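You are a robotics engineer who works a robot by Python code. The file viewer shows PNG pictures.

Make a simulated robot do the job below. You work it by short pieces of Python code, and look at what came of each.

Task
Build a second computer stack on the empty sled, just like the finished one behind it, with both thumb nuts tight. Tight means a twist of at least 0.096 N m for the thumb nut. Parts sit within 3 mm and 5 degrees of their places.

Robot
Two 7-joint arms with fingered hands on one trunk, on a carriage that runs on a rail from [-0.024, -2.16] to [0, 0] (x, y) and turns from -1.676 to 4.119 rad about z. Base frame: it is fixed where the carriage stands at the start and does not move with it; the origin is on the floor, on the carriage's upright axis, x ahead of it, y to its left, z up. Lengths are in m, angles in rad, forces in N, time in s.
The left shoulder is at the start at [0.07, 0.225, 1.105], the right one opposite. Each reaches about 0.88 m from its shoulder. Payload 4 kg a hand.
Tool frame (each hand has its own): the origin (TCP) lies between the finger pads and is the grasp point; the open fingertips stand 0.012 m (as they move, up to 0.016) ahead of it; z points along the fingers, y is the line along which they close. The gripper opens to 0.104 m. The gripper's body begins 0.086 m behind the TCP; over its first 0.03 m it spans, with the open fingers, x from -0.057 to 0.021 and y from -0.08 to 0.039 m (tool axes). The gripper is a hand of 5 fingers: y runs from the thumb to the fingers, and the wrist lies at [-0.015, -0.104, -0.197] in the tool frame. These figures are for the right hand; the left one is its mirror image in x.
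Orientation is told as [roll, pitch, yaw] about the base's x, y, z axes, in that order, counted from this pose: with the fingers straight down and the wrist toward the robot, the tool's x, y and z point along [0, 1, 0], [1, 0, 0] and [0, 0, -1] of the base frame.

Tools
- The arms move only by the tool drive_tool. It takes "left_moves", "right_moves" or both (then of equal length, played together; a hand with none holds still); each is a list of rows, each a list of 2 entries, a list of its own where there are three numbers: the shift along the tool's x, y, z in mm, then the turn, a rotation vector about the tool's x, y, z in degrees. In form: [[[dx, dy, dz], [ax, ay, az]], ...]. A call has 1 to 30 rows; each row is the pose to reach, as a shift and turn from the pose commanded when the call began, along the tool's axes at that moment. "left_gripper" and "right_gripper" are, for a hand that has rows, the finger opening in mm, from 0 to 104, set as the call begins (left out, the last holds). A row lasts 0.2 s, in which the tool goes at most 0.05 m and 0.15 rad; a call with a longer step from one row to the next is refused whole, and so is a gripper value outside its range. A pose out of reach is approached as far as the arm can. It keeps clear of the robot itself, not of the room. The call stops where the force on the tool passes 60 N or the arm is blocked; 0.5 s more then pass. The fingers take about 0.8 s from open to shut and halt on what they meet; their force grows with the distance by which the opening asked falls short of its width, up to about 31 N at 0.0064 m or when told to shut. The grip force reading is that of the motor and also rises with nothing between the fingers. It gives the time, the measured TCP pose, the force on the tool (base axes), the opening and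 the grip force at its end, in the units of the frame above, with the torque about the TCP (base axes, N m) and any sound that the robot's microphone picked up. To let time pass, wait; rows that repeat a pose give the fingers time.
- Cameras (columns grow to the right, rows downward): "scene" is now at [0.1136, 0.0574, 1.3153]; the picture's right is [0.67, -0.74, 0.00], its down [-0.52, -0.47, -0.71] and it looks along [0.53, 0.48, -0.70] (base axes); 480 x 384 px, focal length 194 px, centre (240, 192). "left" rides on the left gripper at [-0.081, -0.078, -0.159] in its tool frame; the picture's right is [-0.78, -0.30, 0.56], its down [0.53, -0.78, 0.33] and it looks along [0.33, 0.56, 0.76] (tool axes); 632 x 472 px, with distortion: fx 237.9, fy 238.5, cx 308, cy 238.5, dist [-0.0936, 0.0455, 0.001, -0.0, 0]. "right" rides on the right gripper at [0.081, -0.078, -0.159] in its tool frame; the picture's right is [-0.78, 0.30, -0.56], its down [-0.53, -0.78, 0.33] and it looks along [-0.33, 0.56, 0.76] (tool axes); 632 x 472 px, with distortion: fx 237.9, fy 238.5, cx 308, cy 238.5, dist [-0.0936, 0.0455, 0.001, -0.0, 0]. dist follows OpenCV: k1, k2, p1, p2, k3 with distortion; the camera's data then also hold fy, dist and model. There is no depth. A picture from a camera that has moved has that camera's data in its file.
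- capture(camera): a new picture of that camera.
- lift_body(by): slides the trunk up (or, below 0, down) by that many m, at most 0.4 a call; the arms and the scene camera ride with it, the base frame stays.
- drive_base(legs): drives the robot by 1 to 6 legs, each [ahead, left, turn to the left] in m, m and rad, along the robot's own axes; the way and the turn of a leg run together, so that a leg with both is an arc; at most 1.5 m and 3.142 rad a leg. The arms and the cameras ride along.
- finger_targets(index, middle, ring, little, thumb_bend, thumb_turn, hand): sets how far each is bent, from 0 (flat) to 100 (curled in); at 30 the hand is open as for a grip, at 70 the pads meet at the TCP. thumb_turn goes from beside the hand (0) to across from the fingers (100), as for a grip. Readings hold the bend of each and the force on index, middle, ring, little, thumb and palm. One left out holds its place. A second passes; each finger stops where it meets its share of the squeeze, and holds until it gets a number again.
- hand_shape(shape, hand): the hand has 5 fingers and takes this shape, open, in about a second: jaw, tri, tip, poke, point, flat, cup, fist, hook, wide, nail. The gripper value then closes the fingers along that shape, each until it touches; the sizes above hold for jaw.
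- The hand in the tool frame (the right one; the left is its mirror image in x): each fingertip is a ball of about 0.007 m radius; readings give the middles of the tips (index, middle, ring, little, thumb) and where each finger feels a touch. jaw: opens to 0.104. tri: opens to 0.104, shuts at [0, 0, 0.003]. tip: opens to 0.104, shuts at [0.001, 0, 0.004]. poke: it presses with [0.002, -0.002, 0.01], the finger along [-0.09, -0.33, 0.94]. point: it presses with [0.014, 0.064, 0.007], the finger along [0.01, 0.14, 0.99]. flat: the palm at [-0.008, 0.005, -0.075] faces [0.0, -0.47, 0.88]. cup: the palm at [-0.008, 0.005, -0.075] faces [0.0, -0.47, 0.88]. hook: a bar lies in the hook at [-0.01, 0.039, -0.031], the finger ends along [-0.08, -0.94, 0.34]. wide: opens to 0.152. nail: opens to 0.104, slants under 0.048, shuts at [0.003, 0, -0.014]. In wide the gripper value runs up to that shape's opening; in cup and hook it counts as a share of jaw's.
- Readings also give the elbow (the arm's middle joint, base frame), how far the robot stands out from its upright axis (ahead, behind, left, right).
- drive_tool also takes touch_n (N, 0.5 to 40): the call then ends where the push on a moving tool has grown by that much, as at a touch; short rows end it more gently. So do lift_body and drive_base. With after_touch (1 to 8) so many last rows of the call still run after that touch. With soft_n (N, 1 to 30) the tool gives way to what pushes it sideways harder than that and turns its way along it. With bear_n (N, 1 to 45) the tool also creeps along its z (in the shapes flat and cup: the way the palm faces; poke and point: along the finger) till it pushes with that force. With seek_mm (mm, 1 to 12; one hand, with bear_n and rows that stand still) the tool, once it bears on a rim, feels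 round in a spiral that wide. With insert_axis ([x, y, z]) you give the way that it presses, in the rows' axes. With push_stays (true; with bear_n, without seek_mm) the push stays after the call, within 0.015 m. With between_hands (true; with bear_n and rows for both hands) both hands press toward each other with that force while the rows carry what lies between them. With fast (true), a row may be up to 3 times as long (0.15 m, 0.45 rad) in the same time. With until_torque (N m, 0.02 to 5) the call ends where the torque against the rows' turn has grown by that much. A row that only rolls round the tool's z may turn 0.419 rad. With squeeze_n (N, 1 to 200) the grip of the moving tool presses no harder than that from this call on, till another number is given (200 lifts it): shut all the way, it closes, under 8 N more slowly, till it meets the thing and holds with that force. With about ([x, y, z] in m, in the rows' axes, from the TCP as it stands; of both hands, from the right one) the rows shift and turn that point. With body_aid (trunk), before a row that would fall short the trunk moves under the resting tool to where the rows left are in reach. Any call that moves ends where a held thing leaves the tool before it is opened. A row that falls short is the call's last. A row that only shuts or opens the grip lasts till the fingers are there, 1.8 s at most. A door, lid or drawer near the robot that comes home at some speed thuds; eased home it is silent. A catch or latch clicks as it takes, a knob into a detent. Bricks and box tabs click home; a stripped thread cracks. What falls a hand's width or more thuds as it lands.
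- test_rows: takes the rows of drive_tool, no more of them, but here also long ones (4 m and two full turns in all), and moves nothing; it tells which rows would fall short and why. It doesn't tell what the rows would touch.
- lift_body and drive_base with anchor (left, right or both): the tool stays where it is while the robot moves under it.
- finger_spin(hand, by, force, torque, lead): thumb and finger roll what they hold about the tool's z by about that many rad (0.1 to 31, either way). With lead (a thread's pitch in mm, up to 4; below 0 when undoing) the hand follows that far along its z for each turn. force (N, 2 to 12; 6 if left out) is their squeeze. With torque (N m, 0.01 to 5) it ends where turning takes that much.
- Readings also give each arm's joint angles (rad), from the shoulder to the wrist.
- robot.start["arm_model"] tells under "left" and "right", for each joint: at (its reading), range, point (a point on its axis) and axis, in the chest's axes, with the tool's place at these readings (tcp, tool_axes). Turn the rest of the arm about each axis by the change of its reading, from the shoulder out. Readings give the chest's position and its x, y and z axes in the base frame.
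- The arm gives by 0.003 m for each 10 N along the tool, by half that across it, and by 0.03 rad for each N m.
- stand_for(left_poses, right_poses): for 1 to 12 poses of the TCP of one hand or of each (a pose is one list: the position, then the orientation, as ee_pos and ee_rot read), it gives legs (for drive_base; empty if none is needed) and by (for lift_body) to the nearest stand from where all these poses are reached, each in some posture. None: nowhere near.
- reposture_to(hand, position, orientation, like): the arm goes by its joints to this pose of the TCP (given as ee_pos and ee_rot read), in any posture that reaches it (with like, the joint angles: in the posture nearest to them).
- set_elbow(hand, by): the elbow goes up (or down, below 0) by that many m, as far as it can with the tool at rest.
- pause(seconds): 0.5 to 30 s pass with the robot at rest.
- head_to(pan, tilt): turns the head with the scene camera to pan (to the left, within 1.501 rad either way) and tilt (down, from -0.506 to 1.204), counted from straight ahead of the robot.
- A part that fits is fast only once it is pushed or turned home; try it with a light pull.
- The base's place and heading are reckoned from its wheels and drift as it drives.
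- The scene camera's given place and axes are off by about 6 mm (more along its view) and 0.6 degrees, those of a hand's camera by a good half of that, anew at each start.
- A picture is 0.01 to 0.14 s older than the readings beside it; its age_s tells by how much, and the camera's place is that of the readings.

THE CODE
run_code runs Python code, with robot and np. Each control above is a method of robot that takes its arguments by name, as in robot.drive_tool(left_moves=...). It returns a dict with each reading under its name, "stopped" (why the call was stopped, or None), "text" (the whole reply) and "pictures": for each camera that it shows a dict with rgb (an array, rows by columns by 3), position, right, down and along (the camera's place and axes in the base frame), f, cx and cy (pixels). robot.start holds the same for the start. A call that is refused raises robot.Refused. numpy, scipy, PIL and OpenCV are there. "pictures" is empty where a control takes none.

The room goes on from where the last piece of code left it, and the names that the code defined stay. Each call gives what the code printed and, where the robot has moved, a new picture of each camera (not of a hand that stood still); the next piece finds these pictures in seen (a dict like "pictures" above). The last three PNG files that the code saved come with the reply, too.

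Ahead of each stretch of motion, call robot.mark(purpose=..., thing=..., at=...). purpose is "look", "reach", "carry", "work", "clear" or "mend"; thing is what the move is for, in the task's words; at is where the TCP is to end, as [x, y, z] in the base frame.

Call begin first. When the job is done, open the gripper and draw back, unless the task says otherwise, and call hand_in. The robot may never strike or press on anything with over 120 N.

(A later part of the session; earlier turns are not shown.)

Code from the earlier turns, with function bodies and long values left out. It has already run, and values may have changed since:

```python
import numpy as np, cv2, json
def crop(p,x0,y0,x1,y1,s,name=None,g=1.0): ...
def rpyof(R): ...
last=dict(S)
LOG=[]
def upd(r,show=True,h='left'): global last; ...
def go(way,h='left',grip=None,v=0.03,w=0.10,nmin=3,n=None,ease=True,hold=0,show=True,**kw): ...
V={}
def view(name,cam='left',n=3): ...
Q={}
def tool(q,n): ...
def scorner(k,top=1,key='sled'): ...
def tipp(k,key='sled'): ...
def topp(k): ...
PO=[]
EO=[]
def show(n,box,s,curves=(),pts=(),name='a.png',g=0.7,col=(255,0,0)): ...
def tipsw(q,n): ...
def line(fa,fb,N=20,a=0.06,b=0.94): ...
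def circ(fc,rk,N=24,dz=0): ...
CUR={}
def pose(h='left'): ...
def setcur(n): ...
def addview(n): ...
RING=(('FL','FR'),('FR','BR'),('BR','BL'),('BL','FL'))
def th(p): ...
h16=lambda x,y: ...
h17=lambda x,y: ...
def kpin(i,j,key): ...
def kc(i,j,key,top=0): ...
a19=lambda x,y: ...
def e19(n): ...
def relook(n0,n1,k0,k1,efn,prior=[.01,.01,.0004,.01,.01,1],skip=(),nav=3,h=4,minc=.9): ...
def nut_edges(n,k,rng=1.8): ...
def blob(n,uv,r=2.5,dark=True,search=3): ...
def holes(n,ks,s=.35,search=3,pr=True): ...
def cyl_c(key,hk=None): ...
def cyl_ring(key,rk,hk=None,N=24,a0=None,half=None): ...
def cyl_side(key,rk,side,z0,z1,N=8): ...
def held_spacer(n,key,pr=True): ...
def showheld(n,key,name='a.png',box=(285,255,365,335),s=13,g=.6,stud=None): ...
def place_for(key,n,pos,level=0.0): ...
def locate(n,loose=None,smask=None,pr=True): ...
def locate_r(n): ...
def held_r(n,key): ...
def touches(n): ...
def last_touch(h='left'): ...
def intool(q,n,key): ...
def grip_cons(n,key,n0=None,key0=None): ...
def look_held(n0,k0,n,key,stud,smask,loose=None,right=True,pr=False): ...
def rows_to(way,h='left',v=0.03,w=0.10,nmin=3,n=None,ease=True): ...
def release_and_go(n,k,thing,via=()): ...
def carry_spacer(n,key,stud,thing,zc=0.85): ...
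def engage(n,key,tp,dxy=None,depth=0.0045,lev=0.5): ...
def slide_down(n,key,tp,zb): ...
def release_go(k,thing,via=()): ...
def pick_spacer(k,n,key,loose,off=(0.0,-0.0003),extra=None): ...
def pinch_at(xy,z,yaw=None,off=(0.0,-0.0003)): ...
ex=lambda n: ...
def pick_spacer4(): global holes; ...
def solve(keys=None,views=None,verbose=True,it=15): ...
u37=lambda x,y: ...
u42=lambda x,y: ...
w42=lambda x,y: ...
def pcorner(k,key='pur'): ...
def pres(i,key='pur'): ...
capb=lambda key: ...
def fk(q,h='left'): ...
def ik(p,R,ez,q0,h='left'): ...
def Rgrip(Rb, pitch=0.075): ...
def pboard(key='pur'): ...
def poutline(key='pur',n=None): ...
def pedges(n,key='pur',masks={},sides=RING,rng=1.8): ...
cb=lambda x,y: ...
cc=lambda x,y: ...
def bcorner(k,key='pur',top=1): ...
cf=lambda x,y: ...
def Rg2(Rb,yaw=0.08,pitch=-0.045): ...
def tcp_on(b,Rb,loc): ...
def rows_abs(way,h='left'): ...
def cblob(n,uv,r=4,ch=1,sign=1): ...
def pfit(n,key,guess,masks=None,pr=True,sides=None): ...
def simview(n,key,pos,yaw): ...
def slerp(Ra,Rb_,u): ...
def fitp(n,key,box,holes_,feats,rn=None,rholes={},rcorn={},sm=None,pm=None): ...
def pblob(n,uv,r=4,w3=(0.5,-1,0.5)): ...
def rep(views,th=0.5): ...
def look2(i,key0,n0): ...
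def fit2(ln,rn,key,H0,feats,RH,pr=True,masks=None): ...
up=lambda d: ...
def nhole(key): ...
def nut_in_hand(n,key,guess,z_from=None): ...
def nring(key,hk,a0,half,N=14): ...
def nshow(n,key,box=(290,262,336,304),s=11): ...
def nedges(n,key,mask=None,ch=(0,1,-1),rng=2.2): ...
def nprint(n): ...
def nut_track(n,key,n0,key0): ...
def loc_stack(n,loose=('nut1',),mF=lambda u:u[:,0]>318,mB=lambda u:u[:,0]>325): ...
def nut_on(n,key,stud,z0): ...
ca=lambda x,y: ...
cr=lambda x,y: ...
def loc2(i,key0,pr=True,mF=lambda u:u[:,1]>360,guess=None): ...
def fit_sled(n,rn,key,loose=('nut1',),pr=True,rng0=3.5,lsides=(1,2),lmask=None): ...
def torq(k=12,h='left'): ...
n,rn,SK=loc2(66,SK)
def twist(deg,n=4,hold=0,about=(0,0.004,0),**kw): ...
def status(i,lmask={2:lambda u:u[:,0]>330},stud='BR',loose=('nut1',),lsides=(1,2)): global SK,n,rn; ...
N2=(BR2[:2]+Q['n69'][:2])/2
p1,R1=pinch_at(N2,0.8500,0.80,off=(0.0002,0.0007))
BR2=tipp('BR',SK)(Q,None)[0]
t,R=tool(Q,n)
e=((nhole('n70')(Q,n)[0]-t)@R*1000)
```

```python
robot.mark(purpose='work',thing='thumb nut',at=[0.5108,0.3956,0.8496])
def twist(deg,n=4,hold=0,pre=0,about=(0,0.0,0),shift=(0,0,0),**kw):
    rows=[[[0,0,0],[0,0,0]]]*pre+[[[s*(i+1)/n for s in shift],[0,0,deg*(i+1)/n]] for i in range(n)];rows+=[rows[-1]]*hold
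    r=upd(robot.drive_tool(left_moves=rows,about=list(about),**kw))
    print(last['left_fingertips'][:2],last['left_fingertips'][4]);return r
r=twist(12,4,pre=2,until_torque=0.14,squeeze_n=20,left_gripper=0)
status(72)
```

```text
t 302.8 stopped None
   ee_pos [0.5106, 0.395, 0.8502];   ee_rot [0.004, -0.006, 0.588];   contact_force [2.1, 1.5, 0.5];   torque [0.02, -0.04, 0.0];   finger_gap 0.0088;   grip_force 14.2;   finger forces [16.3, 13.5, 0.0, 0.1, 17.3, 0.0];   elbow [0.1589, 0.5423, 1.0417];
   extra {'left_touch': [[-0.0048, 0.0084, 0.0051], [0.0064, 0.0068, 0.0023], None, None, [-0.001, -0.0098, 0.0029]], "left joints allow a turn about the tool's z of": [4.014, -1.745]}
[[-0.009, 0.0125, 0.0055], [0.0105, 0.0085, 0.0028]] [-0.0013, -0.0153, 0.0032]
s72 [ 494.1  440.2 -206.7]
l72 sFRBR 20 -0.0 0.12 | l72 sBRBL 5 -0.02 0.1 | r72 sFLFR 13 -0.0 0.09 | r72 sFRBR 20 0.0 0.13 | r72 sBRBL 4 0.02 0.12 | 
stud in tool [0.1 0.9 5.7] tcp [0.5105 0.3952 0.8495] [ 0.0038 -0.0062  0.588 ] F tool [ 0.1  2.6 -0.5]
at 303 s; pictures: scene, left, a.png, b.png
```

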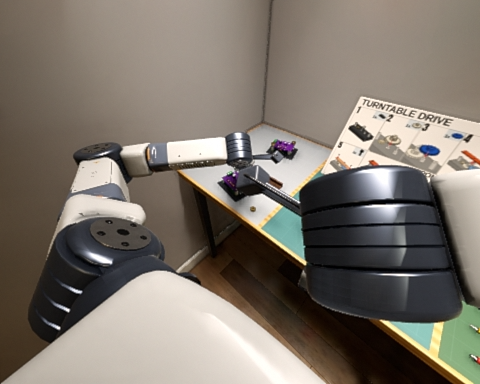

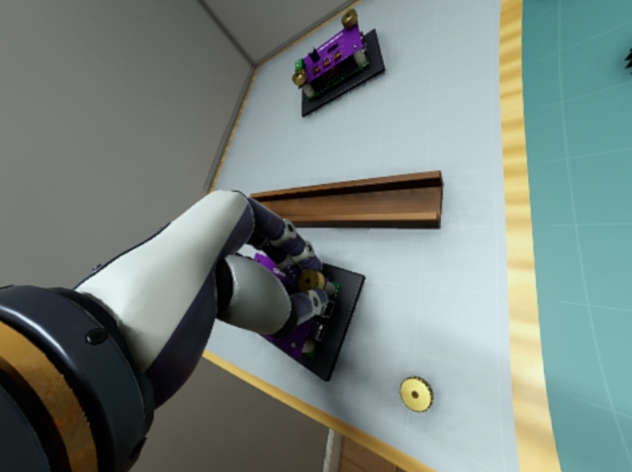

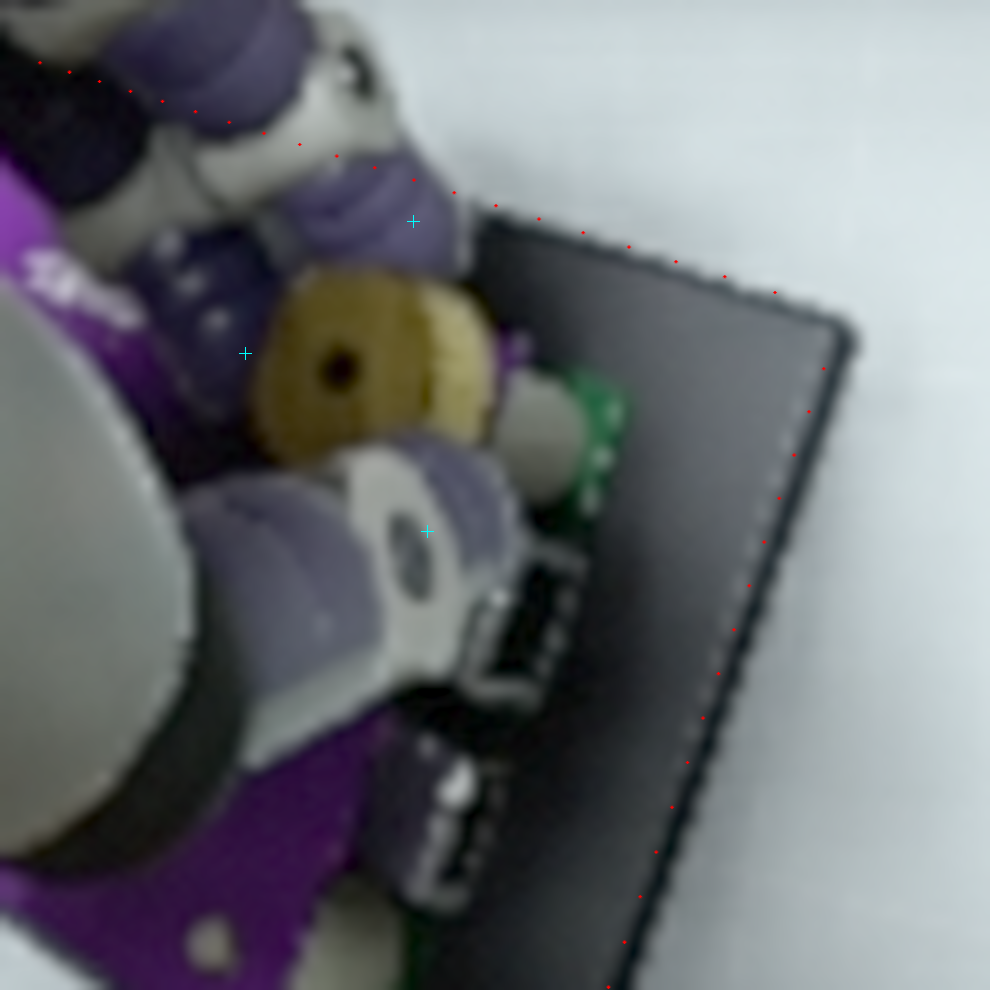

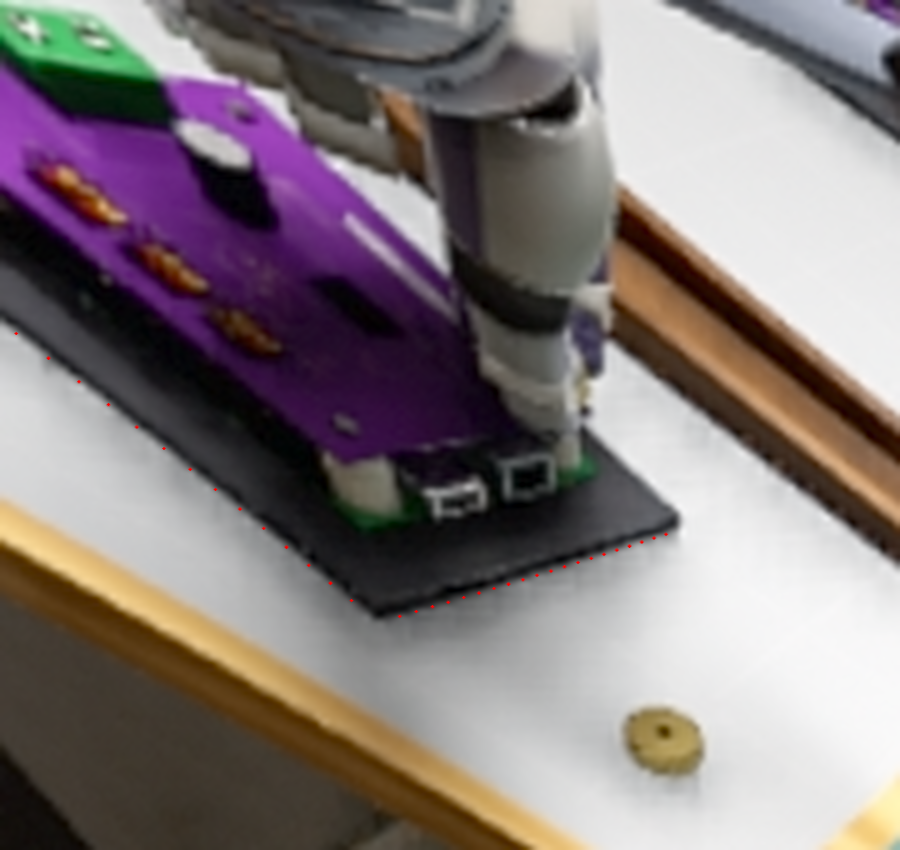

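```python
print(np.std([l['right_torque'] for l in LOG if 'right_torque' in l],axis=0),np.mean([l['right_torque'] for l in LOG if 'right_torque' in l],axis=0))
free=[l['left_torque'] for l in LOG if 'left_torque' in l and 'left_touch' not in l];print(len(free),np.mean(free,0),np.std(free,0))
r=upd(robot.pause(seconds=1.0))
print(r['text'])
```

```text
[0.0237 0.0184 0.0185] [-0.0004  0.0035  0.0017]
48 [-0.0019  0.0015  0.0017] [0.0196 0.0181 0.0206]
t 303.8 stopped None
   ee_pos [0.5105, 0.3956, 0.8499];   ee_rot [0.004, -0.005, 0.592];   contact_force [1.7, 1.2, 0.3];   torque [0.01, -0.01, 0.15];   finger_gap 0.0089;   grip_force 19.8;   finger forces [12.7, 10.4, 0.1, 0.1, 16.5, 0.0];   elbow [0.1589, 0.5423, 1.0417];
   extra {'left_mean force': [1.42, 0.55, 0.71], 'left_touch': [[-0.0075, 0.0068, 0.0045], [0.0048, 0.0067, 0.0032], None, None, [-0.0009, -0.0105, 0.0034]], 'right_mean force': [0.03, -0.1, -0.02]}
time_s: 303.8
left_ee_pos: [0.5105, 0.3956, 0.8499]
left_ee_rot: [0.004, -0.005, 0.592]
left_contact_force: [1.7, 1.2, 0.3]
left_mean force: [1.42, 0.55, 0.71]
left_torque: [0.01, -0.01, 0.15]
left_finger_gap: 0.0089
left_grip_force: 19.8
left_shape: tri
left_bend: [66.0, 69.0, 100.0, 100.0, 64.0, 100.0]
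left_finger forces: [12.7, 10.4, 0.1, 0.1, 16.5, 0.0]
left_fingertips: [[-0.0098, 0.0111, 0.0036], [0.0087, 0.0097, 0.0031], [0.0244, -0.0042, -0.066], [0.0369, -0.0048, -0.0711], [-0.0013, -0.0153, 0.0032]]
left_touch: [[-0.0075, 0.0068, 0.0045], [0.0048, 0.0067, 0.0032], -, -, [-0.0009, -0.0105, 0.0034]]
left_joint angles: [0.801, 1.274, -0.899, 2.07, 0.721, -1.442, 1.34]
left_elbow: [0.1589, 0.5423, 1.0417]
right_ee_pos: [0.3059, 0.0619, 1.0201]
right_ee_rot: [0.002, 0.001, -0.002]
right_contact_force: [0.4, 0.4, -0.1]
right_mean force: [0.03, -0.1, -0.02]
right_torque: [0.03, 0.0, 0.01]
right_finger_gap: 0.1034
right_grip_force: 0.1
right_shape: jaw
right_bend: [30.0, 30.0, 30.0, 30.0, 30.0, 97.0]
right_finger forces: [0.0, 0.0, 0.0, 0.0, 0.0, 0.0]
right_fingertips: [[0.0062, 0.0572, 0.0026], [-0.0111, 0.0588, 0.0037], [-0.028, 0.059, -0.0001], [-0.0422, 0.0566, -0.0191], [-0.0001, -0.0594, 0.0028]]
right_joint angles: [2.215, 0.058, -1.552, 2.257, 1.581, -1.587, 2.199]
right_elbow: [0.3413, -0.2252, 1.3157]
trunk travel left (down, up): [-0.608, 0.332]
robot x, y, heading: [-0.0007, -0.0003, 0.002]
stands out: [0.553, 0.228, 0.62, 2.382]
chest position: [0.0011, 0.0, 1.1115]
chest axes: [[1.0, 0.0, -0.0002], [0.0, 1.0, -0.0001], [0.0002, 0.0001, 1.0]]
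head pan, tilt: [0.737, 0.78]
at 304 s; pictures: scene
```

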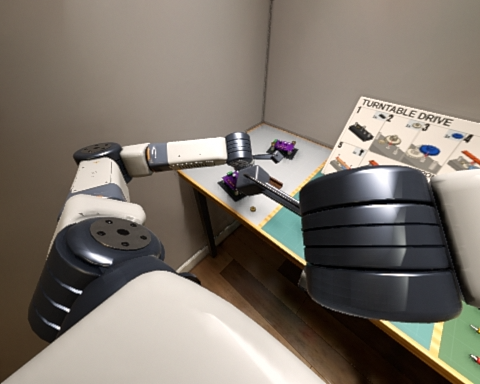

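```python
def sample(k=6):
    out=[]
    for i in range(k):
        r=upd(robot.pause(seconds=0.5),show=False)
        out.append(r['left_torque'][2]);print(r['time_s'],r['left_torque'],r['left_mean force'],r['left_finger forces'],r['left_grip_force'],r['left_ee_rot'][2],r.get('heard'))
    print('mean torque',np.mean(out).round(3),'sd',np.std(out).round(3));return out
o=sample(6)
status(73)
```

```text
304.3 [0.03, -0.03, 0.11] [1.15, 0.93, 0.81] [13.1, 11.5, 0.0, 0.1, 17.0, 0.0] 20.2 0.592 None
304.8 [-0.02, 0.02, 0.08] [0.83, 1.55, 0.33] [10.4, 12.7, 0.0, 0.1, 16.6, 0.0] 20.0 0.592 None
305.3 [-0.02, 0.02, 0.11] [-0.75, 1.0, 0.45] [11.4, 14.6, 0.1, 0.0, 16.5, 0.1] 20.1 0.592 None
305.9 [0.03, 0.01, 0.0] [0.29, -0.39, 0.41] [15.5, 14.0, 0.0, 0.1, 18.3, 0.0] 19.7 0.588 None
306.5 [0.02, -0.04, 0.03] [2.66, -2.59, 0.59] [17.5, 16.1, 0.0, 0.1, 19.0, 0.0] 20.0 0.587 None
307.0 [0.03, -0.01, 0.07] [2.61, -2.76, 0.36] [17.5, 16.0, 0.1, 0.0, 19.1, 0.1] 19.8 0.587 None
mean torque 0.067 sd 0.04
s73 [ 493.7  440.2 -208.8]
l73 sFRBR 20 -0.01 0.12 | l73 sBRBL 5 -0.02 0.05 | r73 sFLFR 13 -0.0 0.12 | r73 sFRBR 20 0.01 0.12 | r73 sBRBL 4 0.03 0.07 | 
stud in tool [1.4 1.1 5.7] tcp [0.5106 0.3941 0.8496] [ 0.0011 -0.0063  0.587 ] F tool [-3.6  1.2  0.3]
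at 307 s; pictures: scene, a.png, b.png
```

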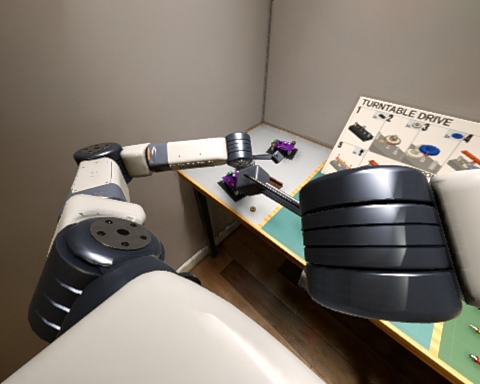

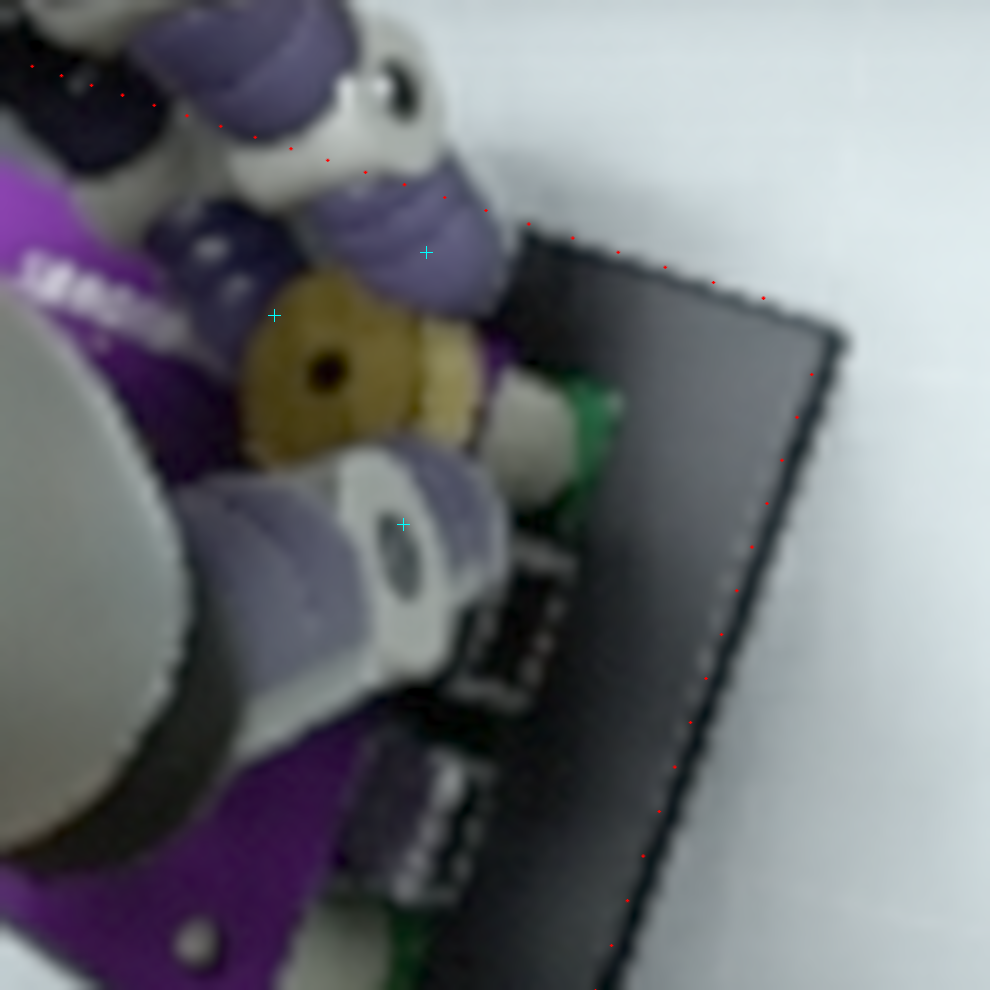

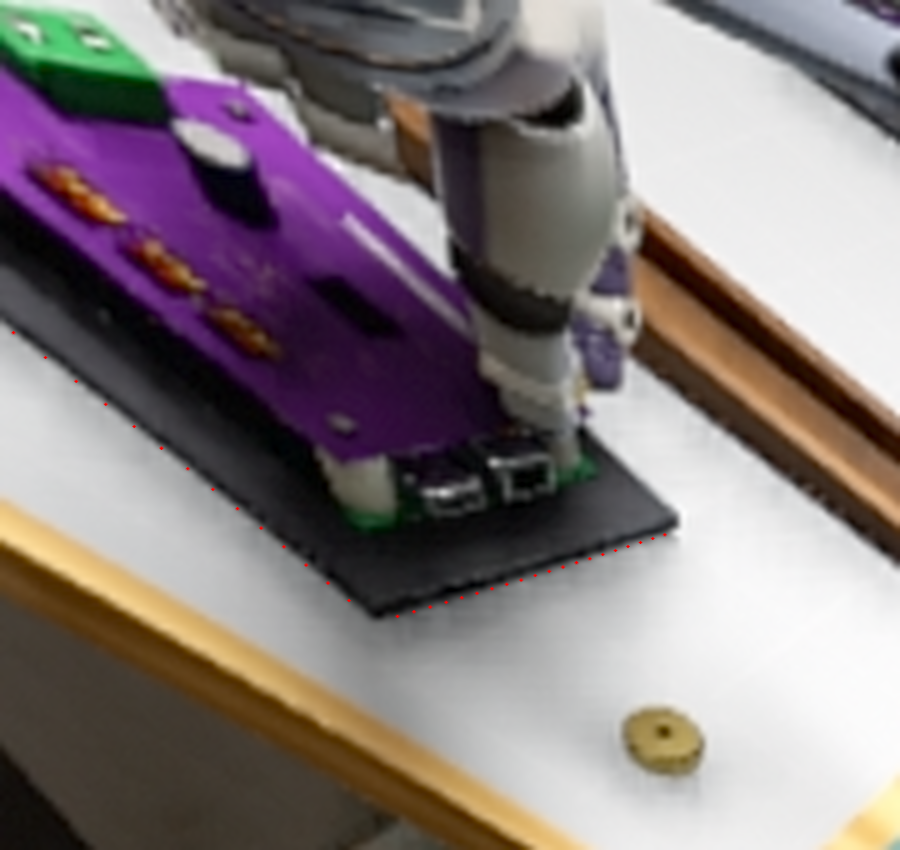

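```python
r=twist(18,7,until_torque=0.11)
o=sample(3)
status(74)
```

```text
t 308.7 stopped None
   ee_pos [0.5107, 0.3957, 0.8497];   ee_rot [0.002, -0.004, 0.281];   contact_force [2.3, -0.9, 1.0];   torque [-0.02, 0.01, 0.11];   finger_gap 0.0075;   grip_force 20.3;   finger forces [15.7, 14.5, 0.0, 0.0, 19.4, 0.1];   elbow [0.136, 0.5528, 1.058];
   extra {'left_touch': [[-0.008, 0.0054, 0.0042], [0.0047, 0.0062, 0.0034], None, None, [-0.003, -0.0091, 0.0033]], "left joints allow a turn about the tool's z of": [3.665, -2.094]}
[[-0.011, 0.008, 0.0029], [0.0082, 0.0105, 0.0032]] [-0.0046, -0.0149, 0.0029]
309.2 [0.01, 0.03, 0.13] [0.95, -0.63, -0.14] [14.8, 13.7, 0.0, 0.0, 19.2, 0.0] 20.2 0.281 None
309.7 [0.0, -0.01, 0.12] [0.57, -1.01, -0.28] [15.0, 15.3, 0.0, 0.0, 20.4, 0.0] 20.4 0.281 None
310.2 [0.04, 0.01, 0.14] [1.07, -1.33, 0.14] [14.5, 15.7, 0.0, 0.0, 20.9, 0.1] 20.0 0.282 None
mean torque 0.13 sd 0.008
s74 [ 493.6  440.1 -212.9]
l74 sFRBR 20 -0.01 0.14 | l74 sBRBL 4 -0.03 0.11 | r74 sFLFR 13 -0.03 0.07 | r74 sFRBR 20 0.01 0.12 | r74 sBRBL 4 -0.05 0.15 | 
stud in tool [ 0.7 -0.2  5.4] tcp [0.5108 0.3951 0.8493] [ 0.0015 -0.0039  0.2827] F tool [-0.5  0.1  0.5]
at 310 s; pictures: scene, left, a.png, b.png
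```

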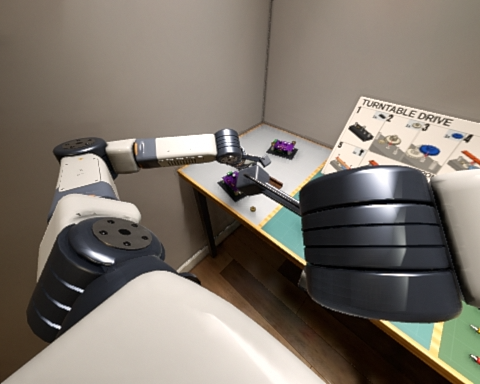

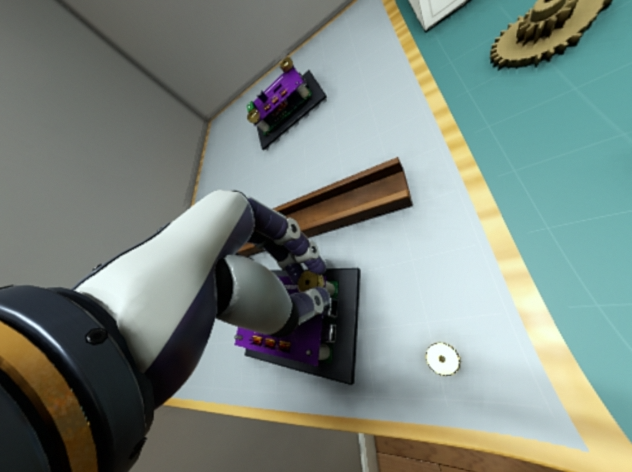

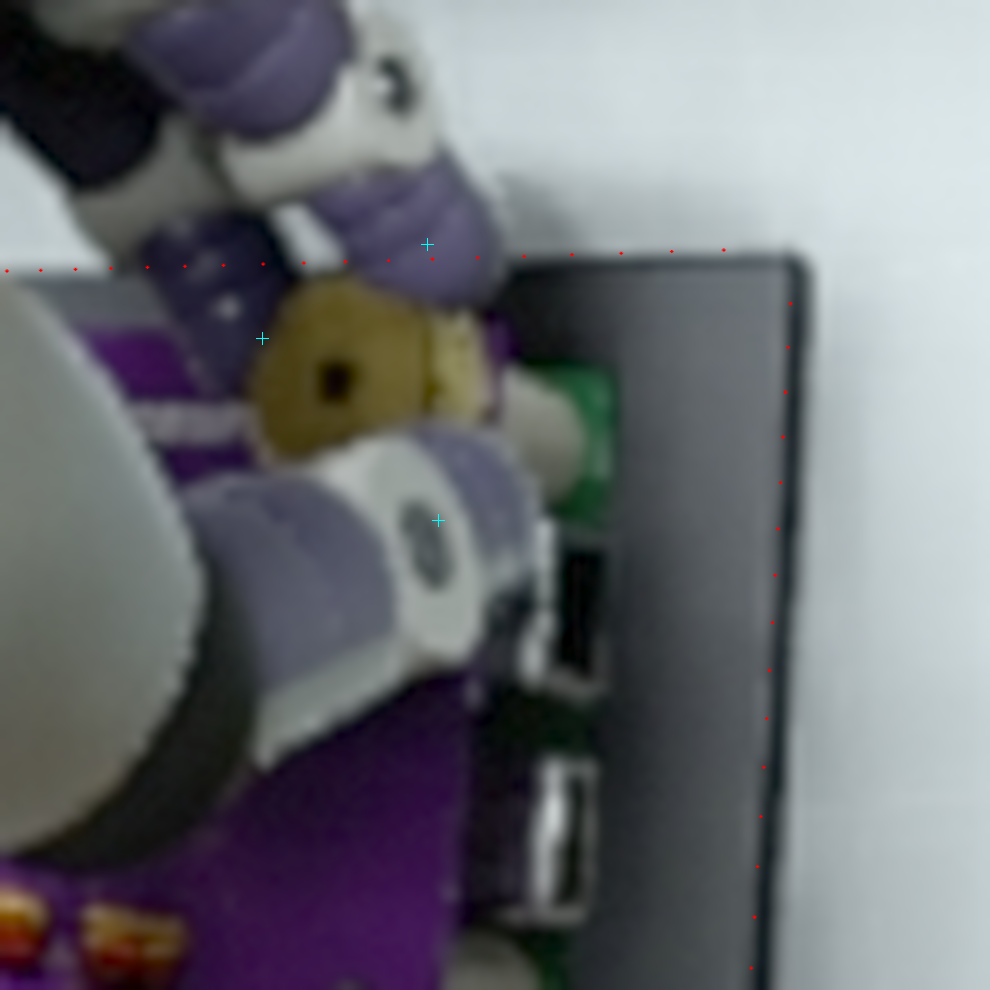

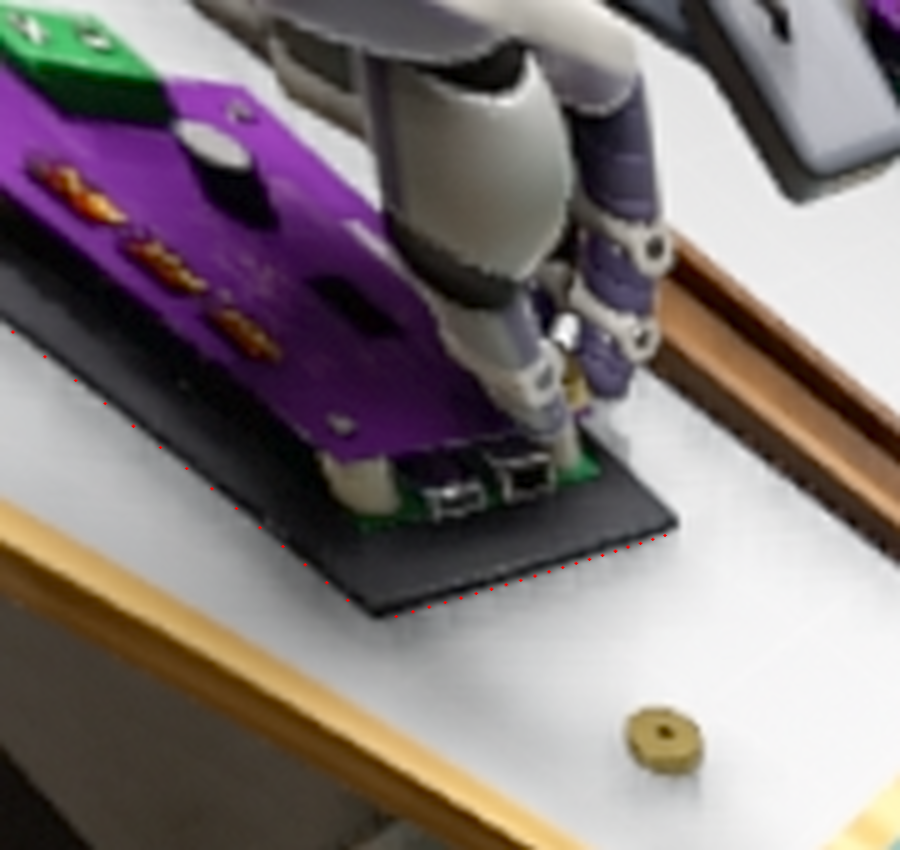

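```python
r=twist(6,3)
o=sample(2)
status(75)
```

```text
t 311.2 stopped None
   ee_pos [0.5107, 0.3956, 0.8498];   ee_rot [0.004, -0.003, 0.179];   contact_force [1.8, -2.6, 0.9];   torque [0.02, 0.02, 0.21];   finger_gap 0.008;   grip_force 19.8;   finger forces [14.4, 16.3, 0.0, 0.1, 21.7, 0.0];   elbow [0.1312, 0.5564, 1.0683];
   extra {'left_touch': [[-0.0082, 0.0042, 0.0032], [0.0058, 0.0072, 0.0047], None, None, [-0.0014, -0.0102, 0.0036]], "left joints allow a turn about the tool's z of": [3.491, -2.269]}
[[-0.0108, 0.0081, 0.0027], [0.009, 0.0095, 0.004]] [-0.0027, -0.015, 0.003]
311.7 [0.01, -0.01, 0.2] [0.66, -2.02, -0.38] [14.3, 16.1, 0.0, 0.0, 21.8, 0.0] 20.3 0.18 None
312.2 [0.02, -0.01, 0.19] [1.04, -2.46, -0.37] [14.3, 16.1, 0.0, 0.1, 21.9, 0.0] 19.9 0.18 None
mean torque 0.195 sd 0.005
s75 [ 493.3  440.4 -218.4]
l75 sFRBR 20 -0.0 0.13 | l75 sBRBL 4 -0.02 0.18 | r75 sFLFR 13 -0.04 0.08 | r75 sFRBR 20 0.0 0.13 | r75 sBRBL 4 -0.13 0.11 | 
stud in tool [ 1.2 -0.1  5.7] tcp [0.5102 0.3946 0.8496] [ 0.0033 -0.0034  0.1789] F tool [-2.4  1.1  0.2]
at 312 s; pictures: scene, left, a.png, b.png
```

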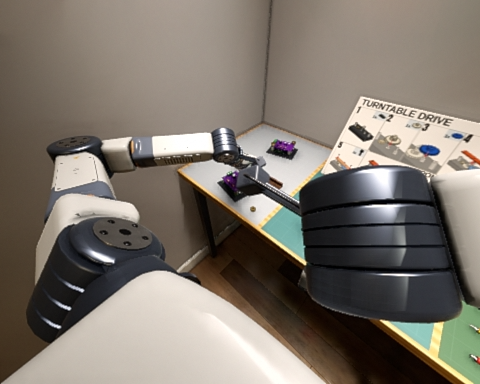

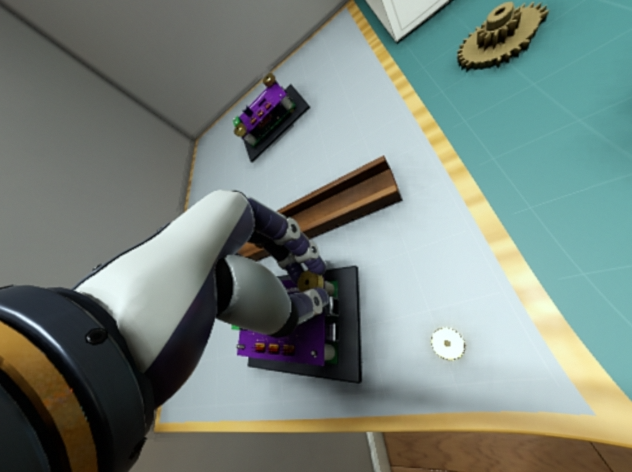

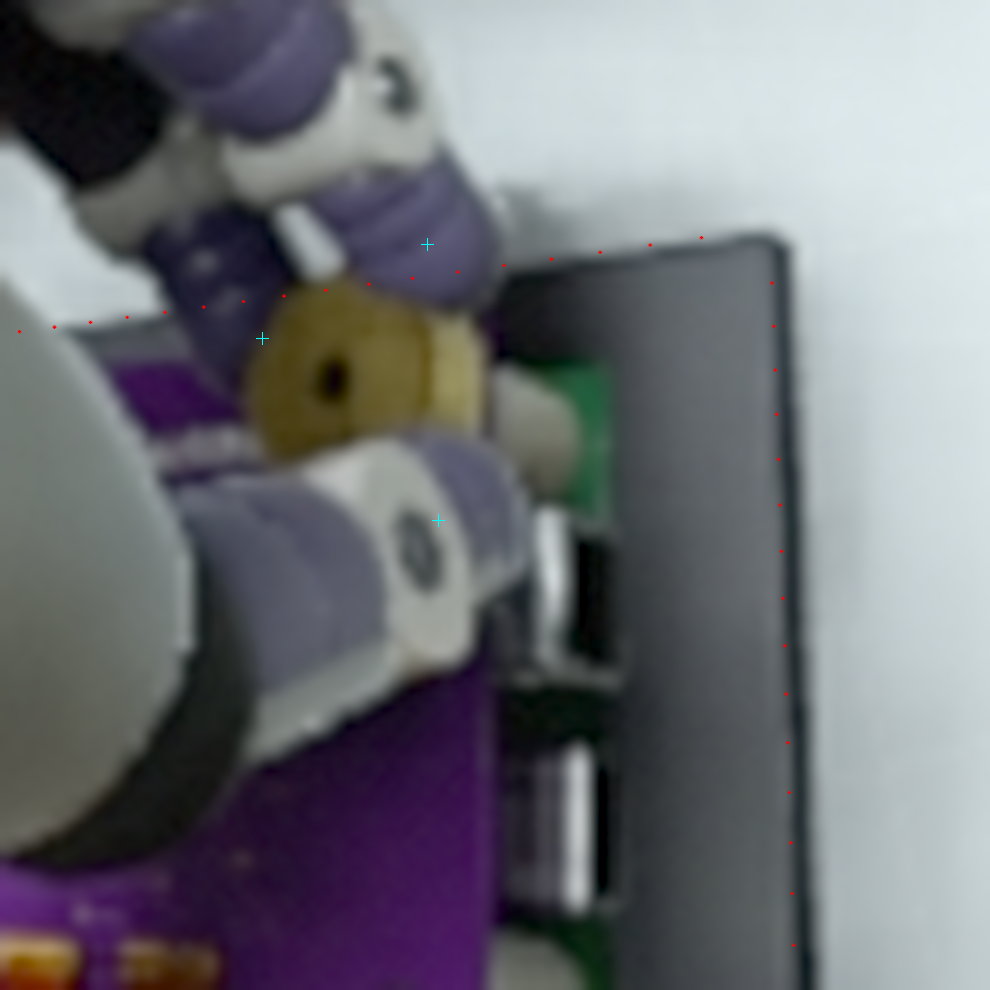

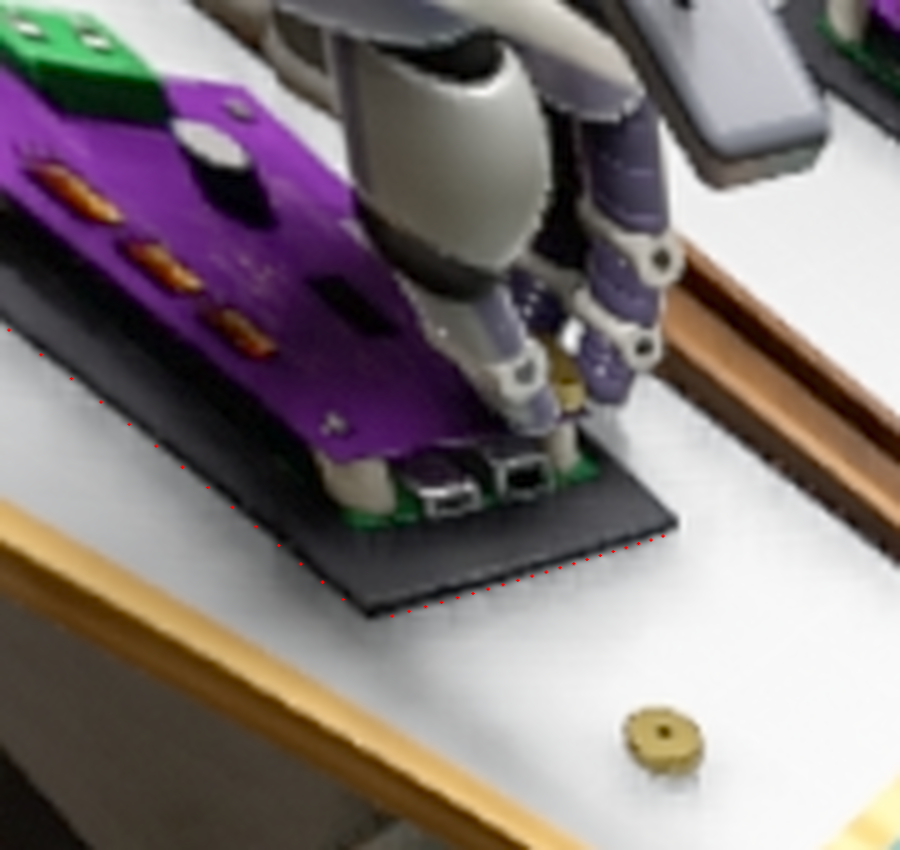

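```python
CUR.clear();t,R=pose()
robot.mark(purpose='clear',thing='thumb nut',at=(t+[0,0,0.02]).round(4).tolist())
r=upd(robot.drive_tool(left_moves=[[[0,0,0],[0,0,0]],[[0,0,-1],[0,0,0]],[[0,0,-7],[0,0,0]],[[0,0,-18],[0,0,0]]],left_gripper=36))
print(last_touch(),r.get('heard'))
YN=0.65
pn,Rn=pinch_at(Q['nut1'],0.845,YN)
robot.mark(purpose='reach',thing='thumb nut',at=[0.4486,0.317,0.813])
t,R=pose()
way=[(t+[-0.03,-0.04,0.0],slerp(R,Rn,0.55)),(pn,Rn)]
r=go(way,v=0.025,w=0.10)
upd(robot.hand_shape(shape='tip',hand='left'))
print(last['left_joint angles'])
n,rn,SK=loc2(76,SK)
fit_sled(n,rn,SK,lsides=(1,),lmask={1:lambda u:u[:,1]<250})
crop(V[rn],0,0,180,170,6,'b.png',0.7)
show(n,(240,180,400,340),6,curves=[circ(topp('nut1'),0.010)(Q,n)]+[line(scorner(a,0,SK),scorner(b_,0,SK))(Q,None) for a,b_ in RING[1:2]],pts=[topp('nut1')(Q,n)],name='a.png',g=0.7)
```

```text
t 314.3 stopped None
   ee_pos [0.5079, 0.3967, 0.8676];   ee_rot [0.003, -0.004, 0.172];   contact_force [-0.7, -0.4, 0.6];   torque [0.01, -0.02, 0.01];   finger_gap 0.0367;   grip_force 0.0;   finger forces [0.0, 0.0, 0.0, 0.0, 0.0, 0.0];   elbow [0.1294, 0.5571, 1.069];
   extra {"left joints allow a turn about the tool's z of": [3.491, -2.269]}
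None None
t 316.2 stopped None
   ee_pos [0.451, 0.3164, 0.8473];   ee_rot [0.0, 0.005, 0.649];   contact_force [0.5, 0.6, -0.3];   torque [0.02, -0.01, 0.0];   finger_gap 0.0367;   grip_force 0.1;   finger forces [0.1, 0.0, 0.1, 0.1, 0.1, 0.0];   elbow [0.1815, 0.5324, 1.0171];
   extra {"left joints allow a turn about the tool's z of": [4.538, -1.222]}
t 317.1 stopped None
   ee_pos [0.4512, 0.3163, 0.8475];   ee_rot [0.003, 0.007, 0.65];   contact_force [0.9, 0.7, -0.3];   torque [0.03, -0.02, -0.04];   finger_gap 0.0911;   grip_force 0.0;   finger forces [0.0, 0.1, 0.0, 0.0, 0.0, 0.0];   elbow [0.1835, 0.5321, 1.018];
[0.784, 1.169, -0.946, 2.32, 0.641, -1.726, 1.604]
s76 [ 492.3  442.8 -233.2]
l76 sFRBR 8 0.02 0.13 | r76 sFLFR 13 0.0 0.15 | r76 sFRBR 15 -0.12 0.46 | r76 sBRBL 1 0.02 0.0 |
at 319 s; pictures: scene, left, b.png, a.png
```

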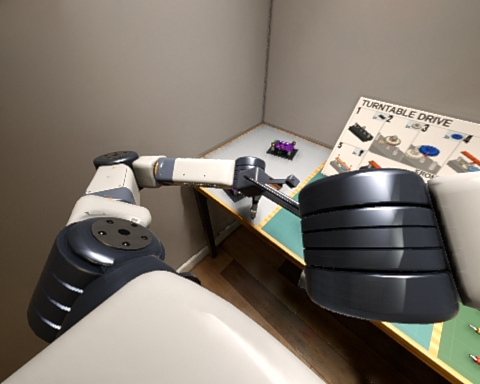

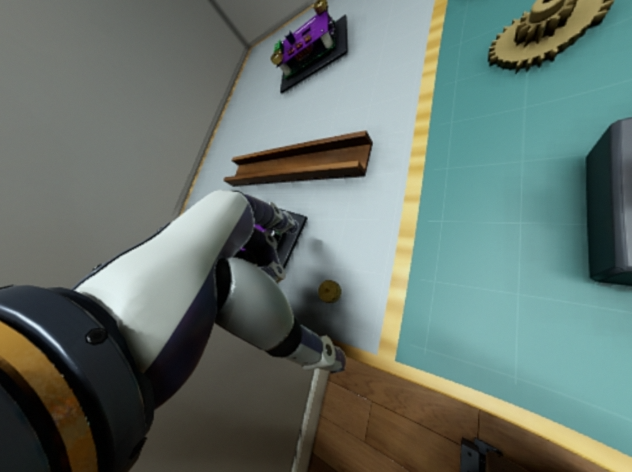

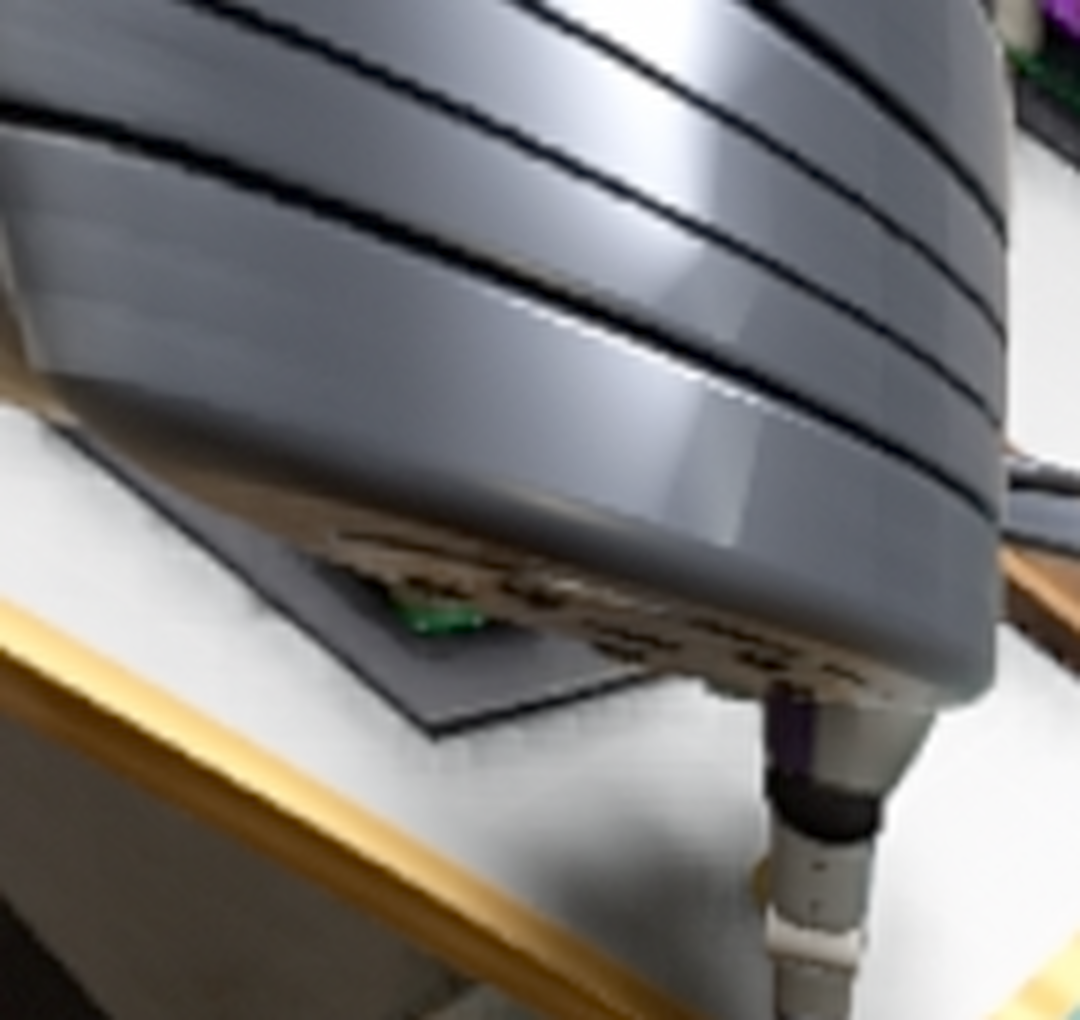

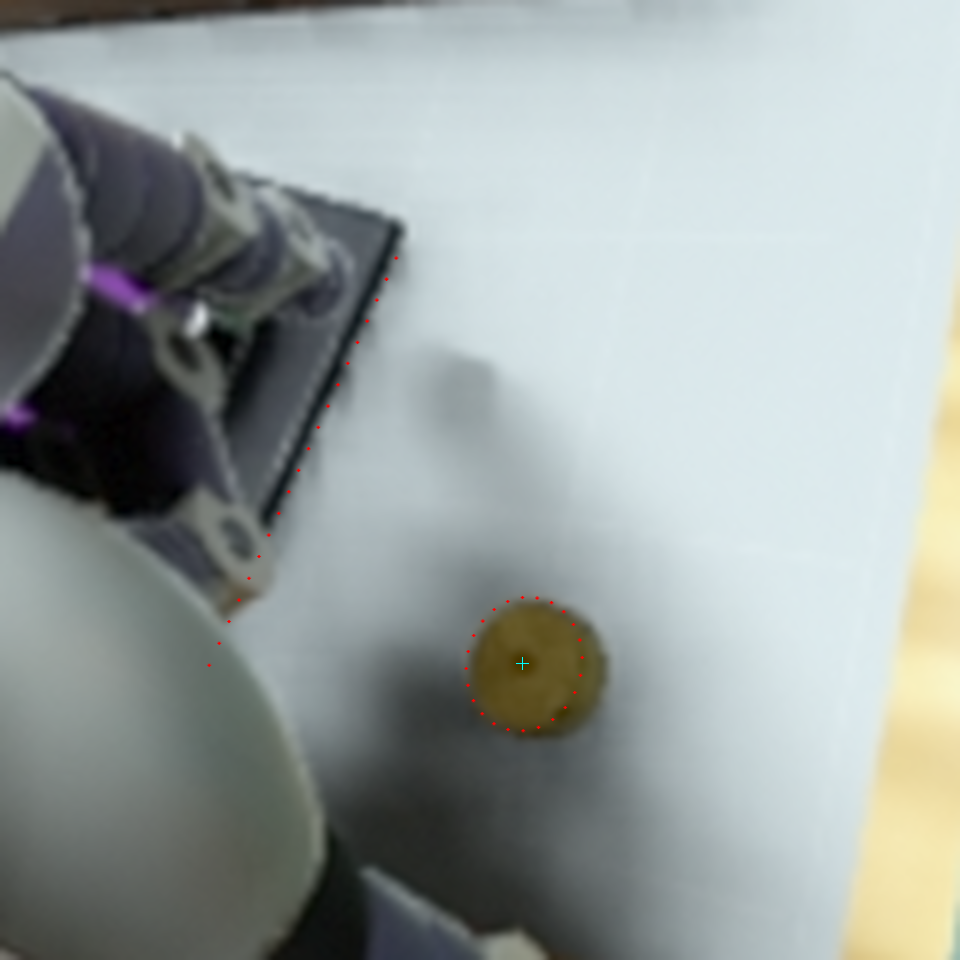

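```python
SK='s75'
EO[:]=[o for o in EO if o[0] not in('l76','r76')];PO[:]=[o for o in PO if o[0] not in('l76','r76')]
addview('l76');holes('l76',['nut1']);solve(['v_l76'],['l76'])
setcur('l76')
pn,Rn=pinch_at(Q['nut1'],0.8140,YN,off=(0.0,-0.0005))
r=go([(pn+[0,0,0.022],Rn),(pn,Rn)],grip=30,n=8)
print(last['left_fingertips'],last_touch())
view('l77');addview('l77');n='l77'
holes(n,['nut1']);solve(['v_'+n],[n]);t,R=tool(Q,n)
print('nut in tool',((topp('nut1')(Q,n)[0]-t)@R*1000).round(1),t,rpyof(R))
show(n,(280,250,360,340),11,curves=[circ(topp('nut1'),0.010)(Q,n)],pts=[topp('nut1')(Q,n),tipsw(Q,n)],name='a.png',g=0.6)
```

```text
nut1 [ 0.15 -0.65] 4.6 | 
v_l76 [-0.5  0.  -0.   0.   0.1  0. ] +- [0.3 0.6 0.9 2.  2.  2. ]
rms 0.12 2
t 322.9 stopped None
   ee_pos [0.4509, 0.3165, 0.8129];   ee_rot [0.003, -0.003, 0.649];   contact_force [0.2, -0.9, -0.3];   torque [0.01, 0.04, -0.04];   finger_gap 0.028;   grip_force 0.1;   finger forces [0.0, 0.1, 0.1, 0.1, 0.0, 0.0];   elbow [0.176, 0.5286, 1.0046];
   extra {"left joints allow a turn about the tool's z of": [4.538, -1.222]}
[[-0.0002, 0.0214, 0.0041], [0.0092, -0.0042, -0.0474], [0.0257, -0.0074, -0.0546], [0.0355, -0.0084, -0.0615], [-0.0005, -0.022, 0.0024]] None
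nut1 [ 0.95 -0.7 ] 10.7 | 
v_l77 [-0.7  0.5  0.3 -0.  -0.  -0. ] +- [0.3 0.6 0.8 2.  2.  2. ]
rms 0.17 2
nut in tool [ 0.4 -1.2 -0.6] [0.4497 0.3174 0.8127] [ 0.0031 -0.0018  0.648 ]
at 323 s; pictures: scene, left, a.png
```

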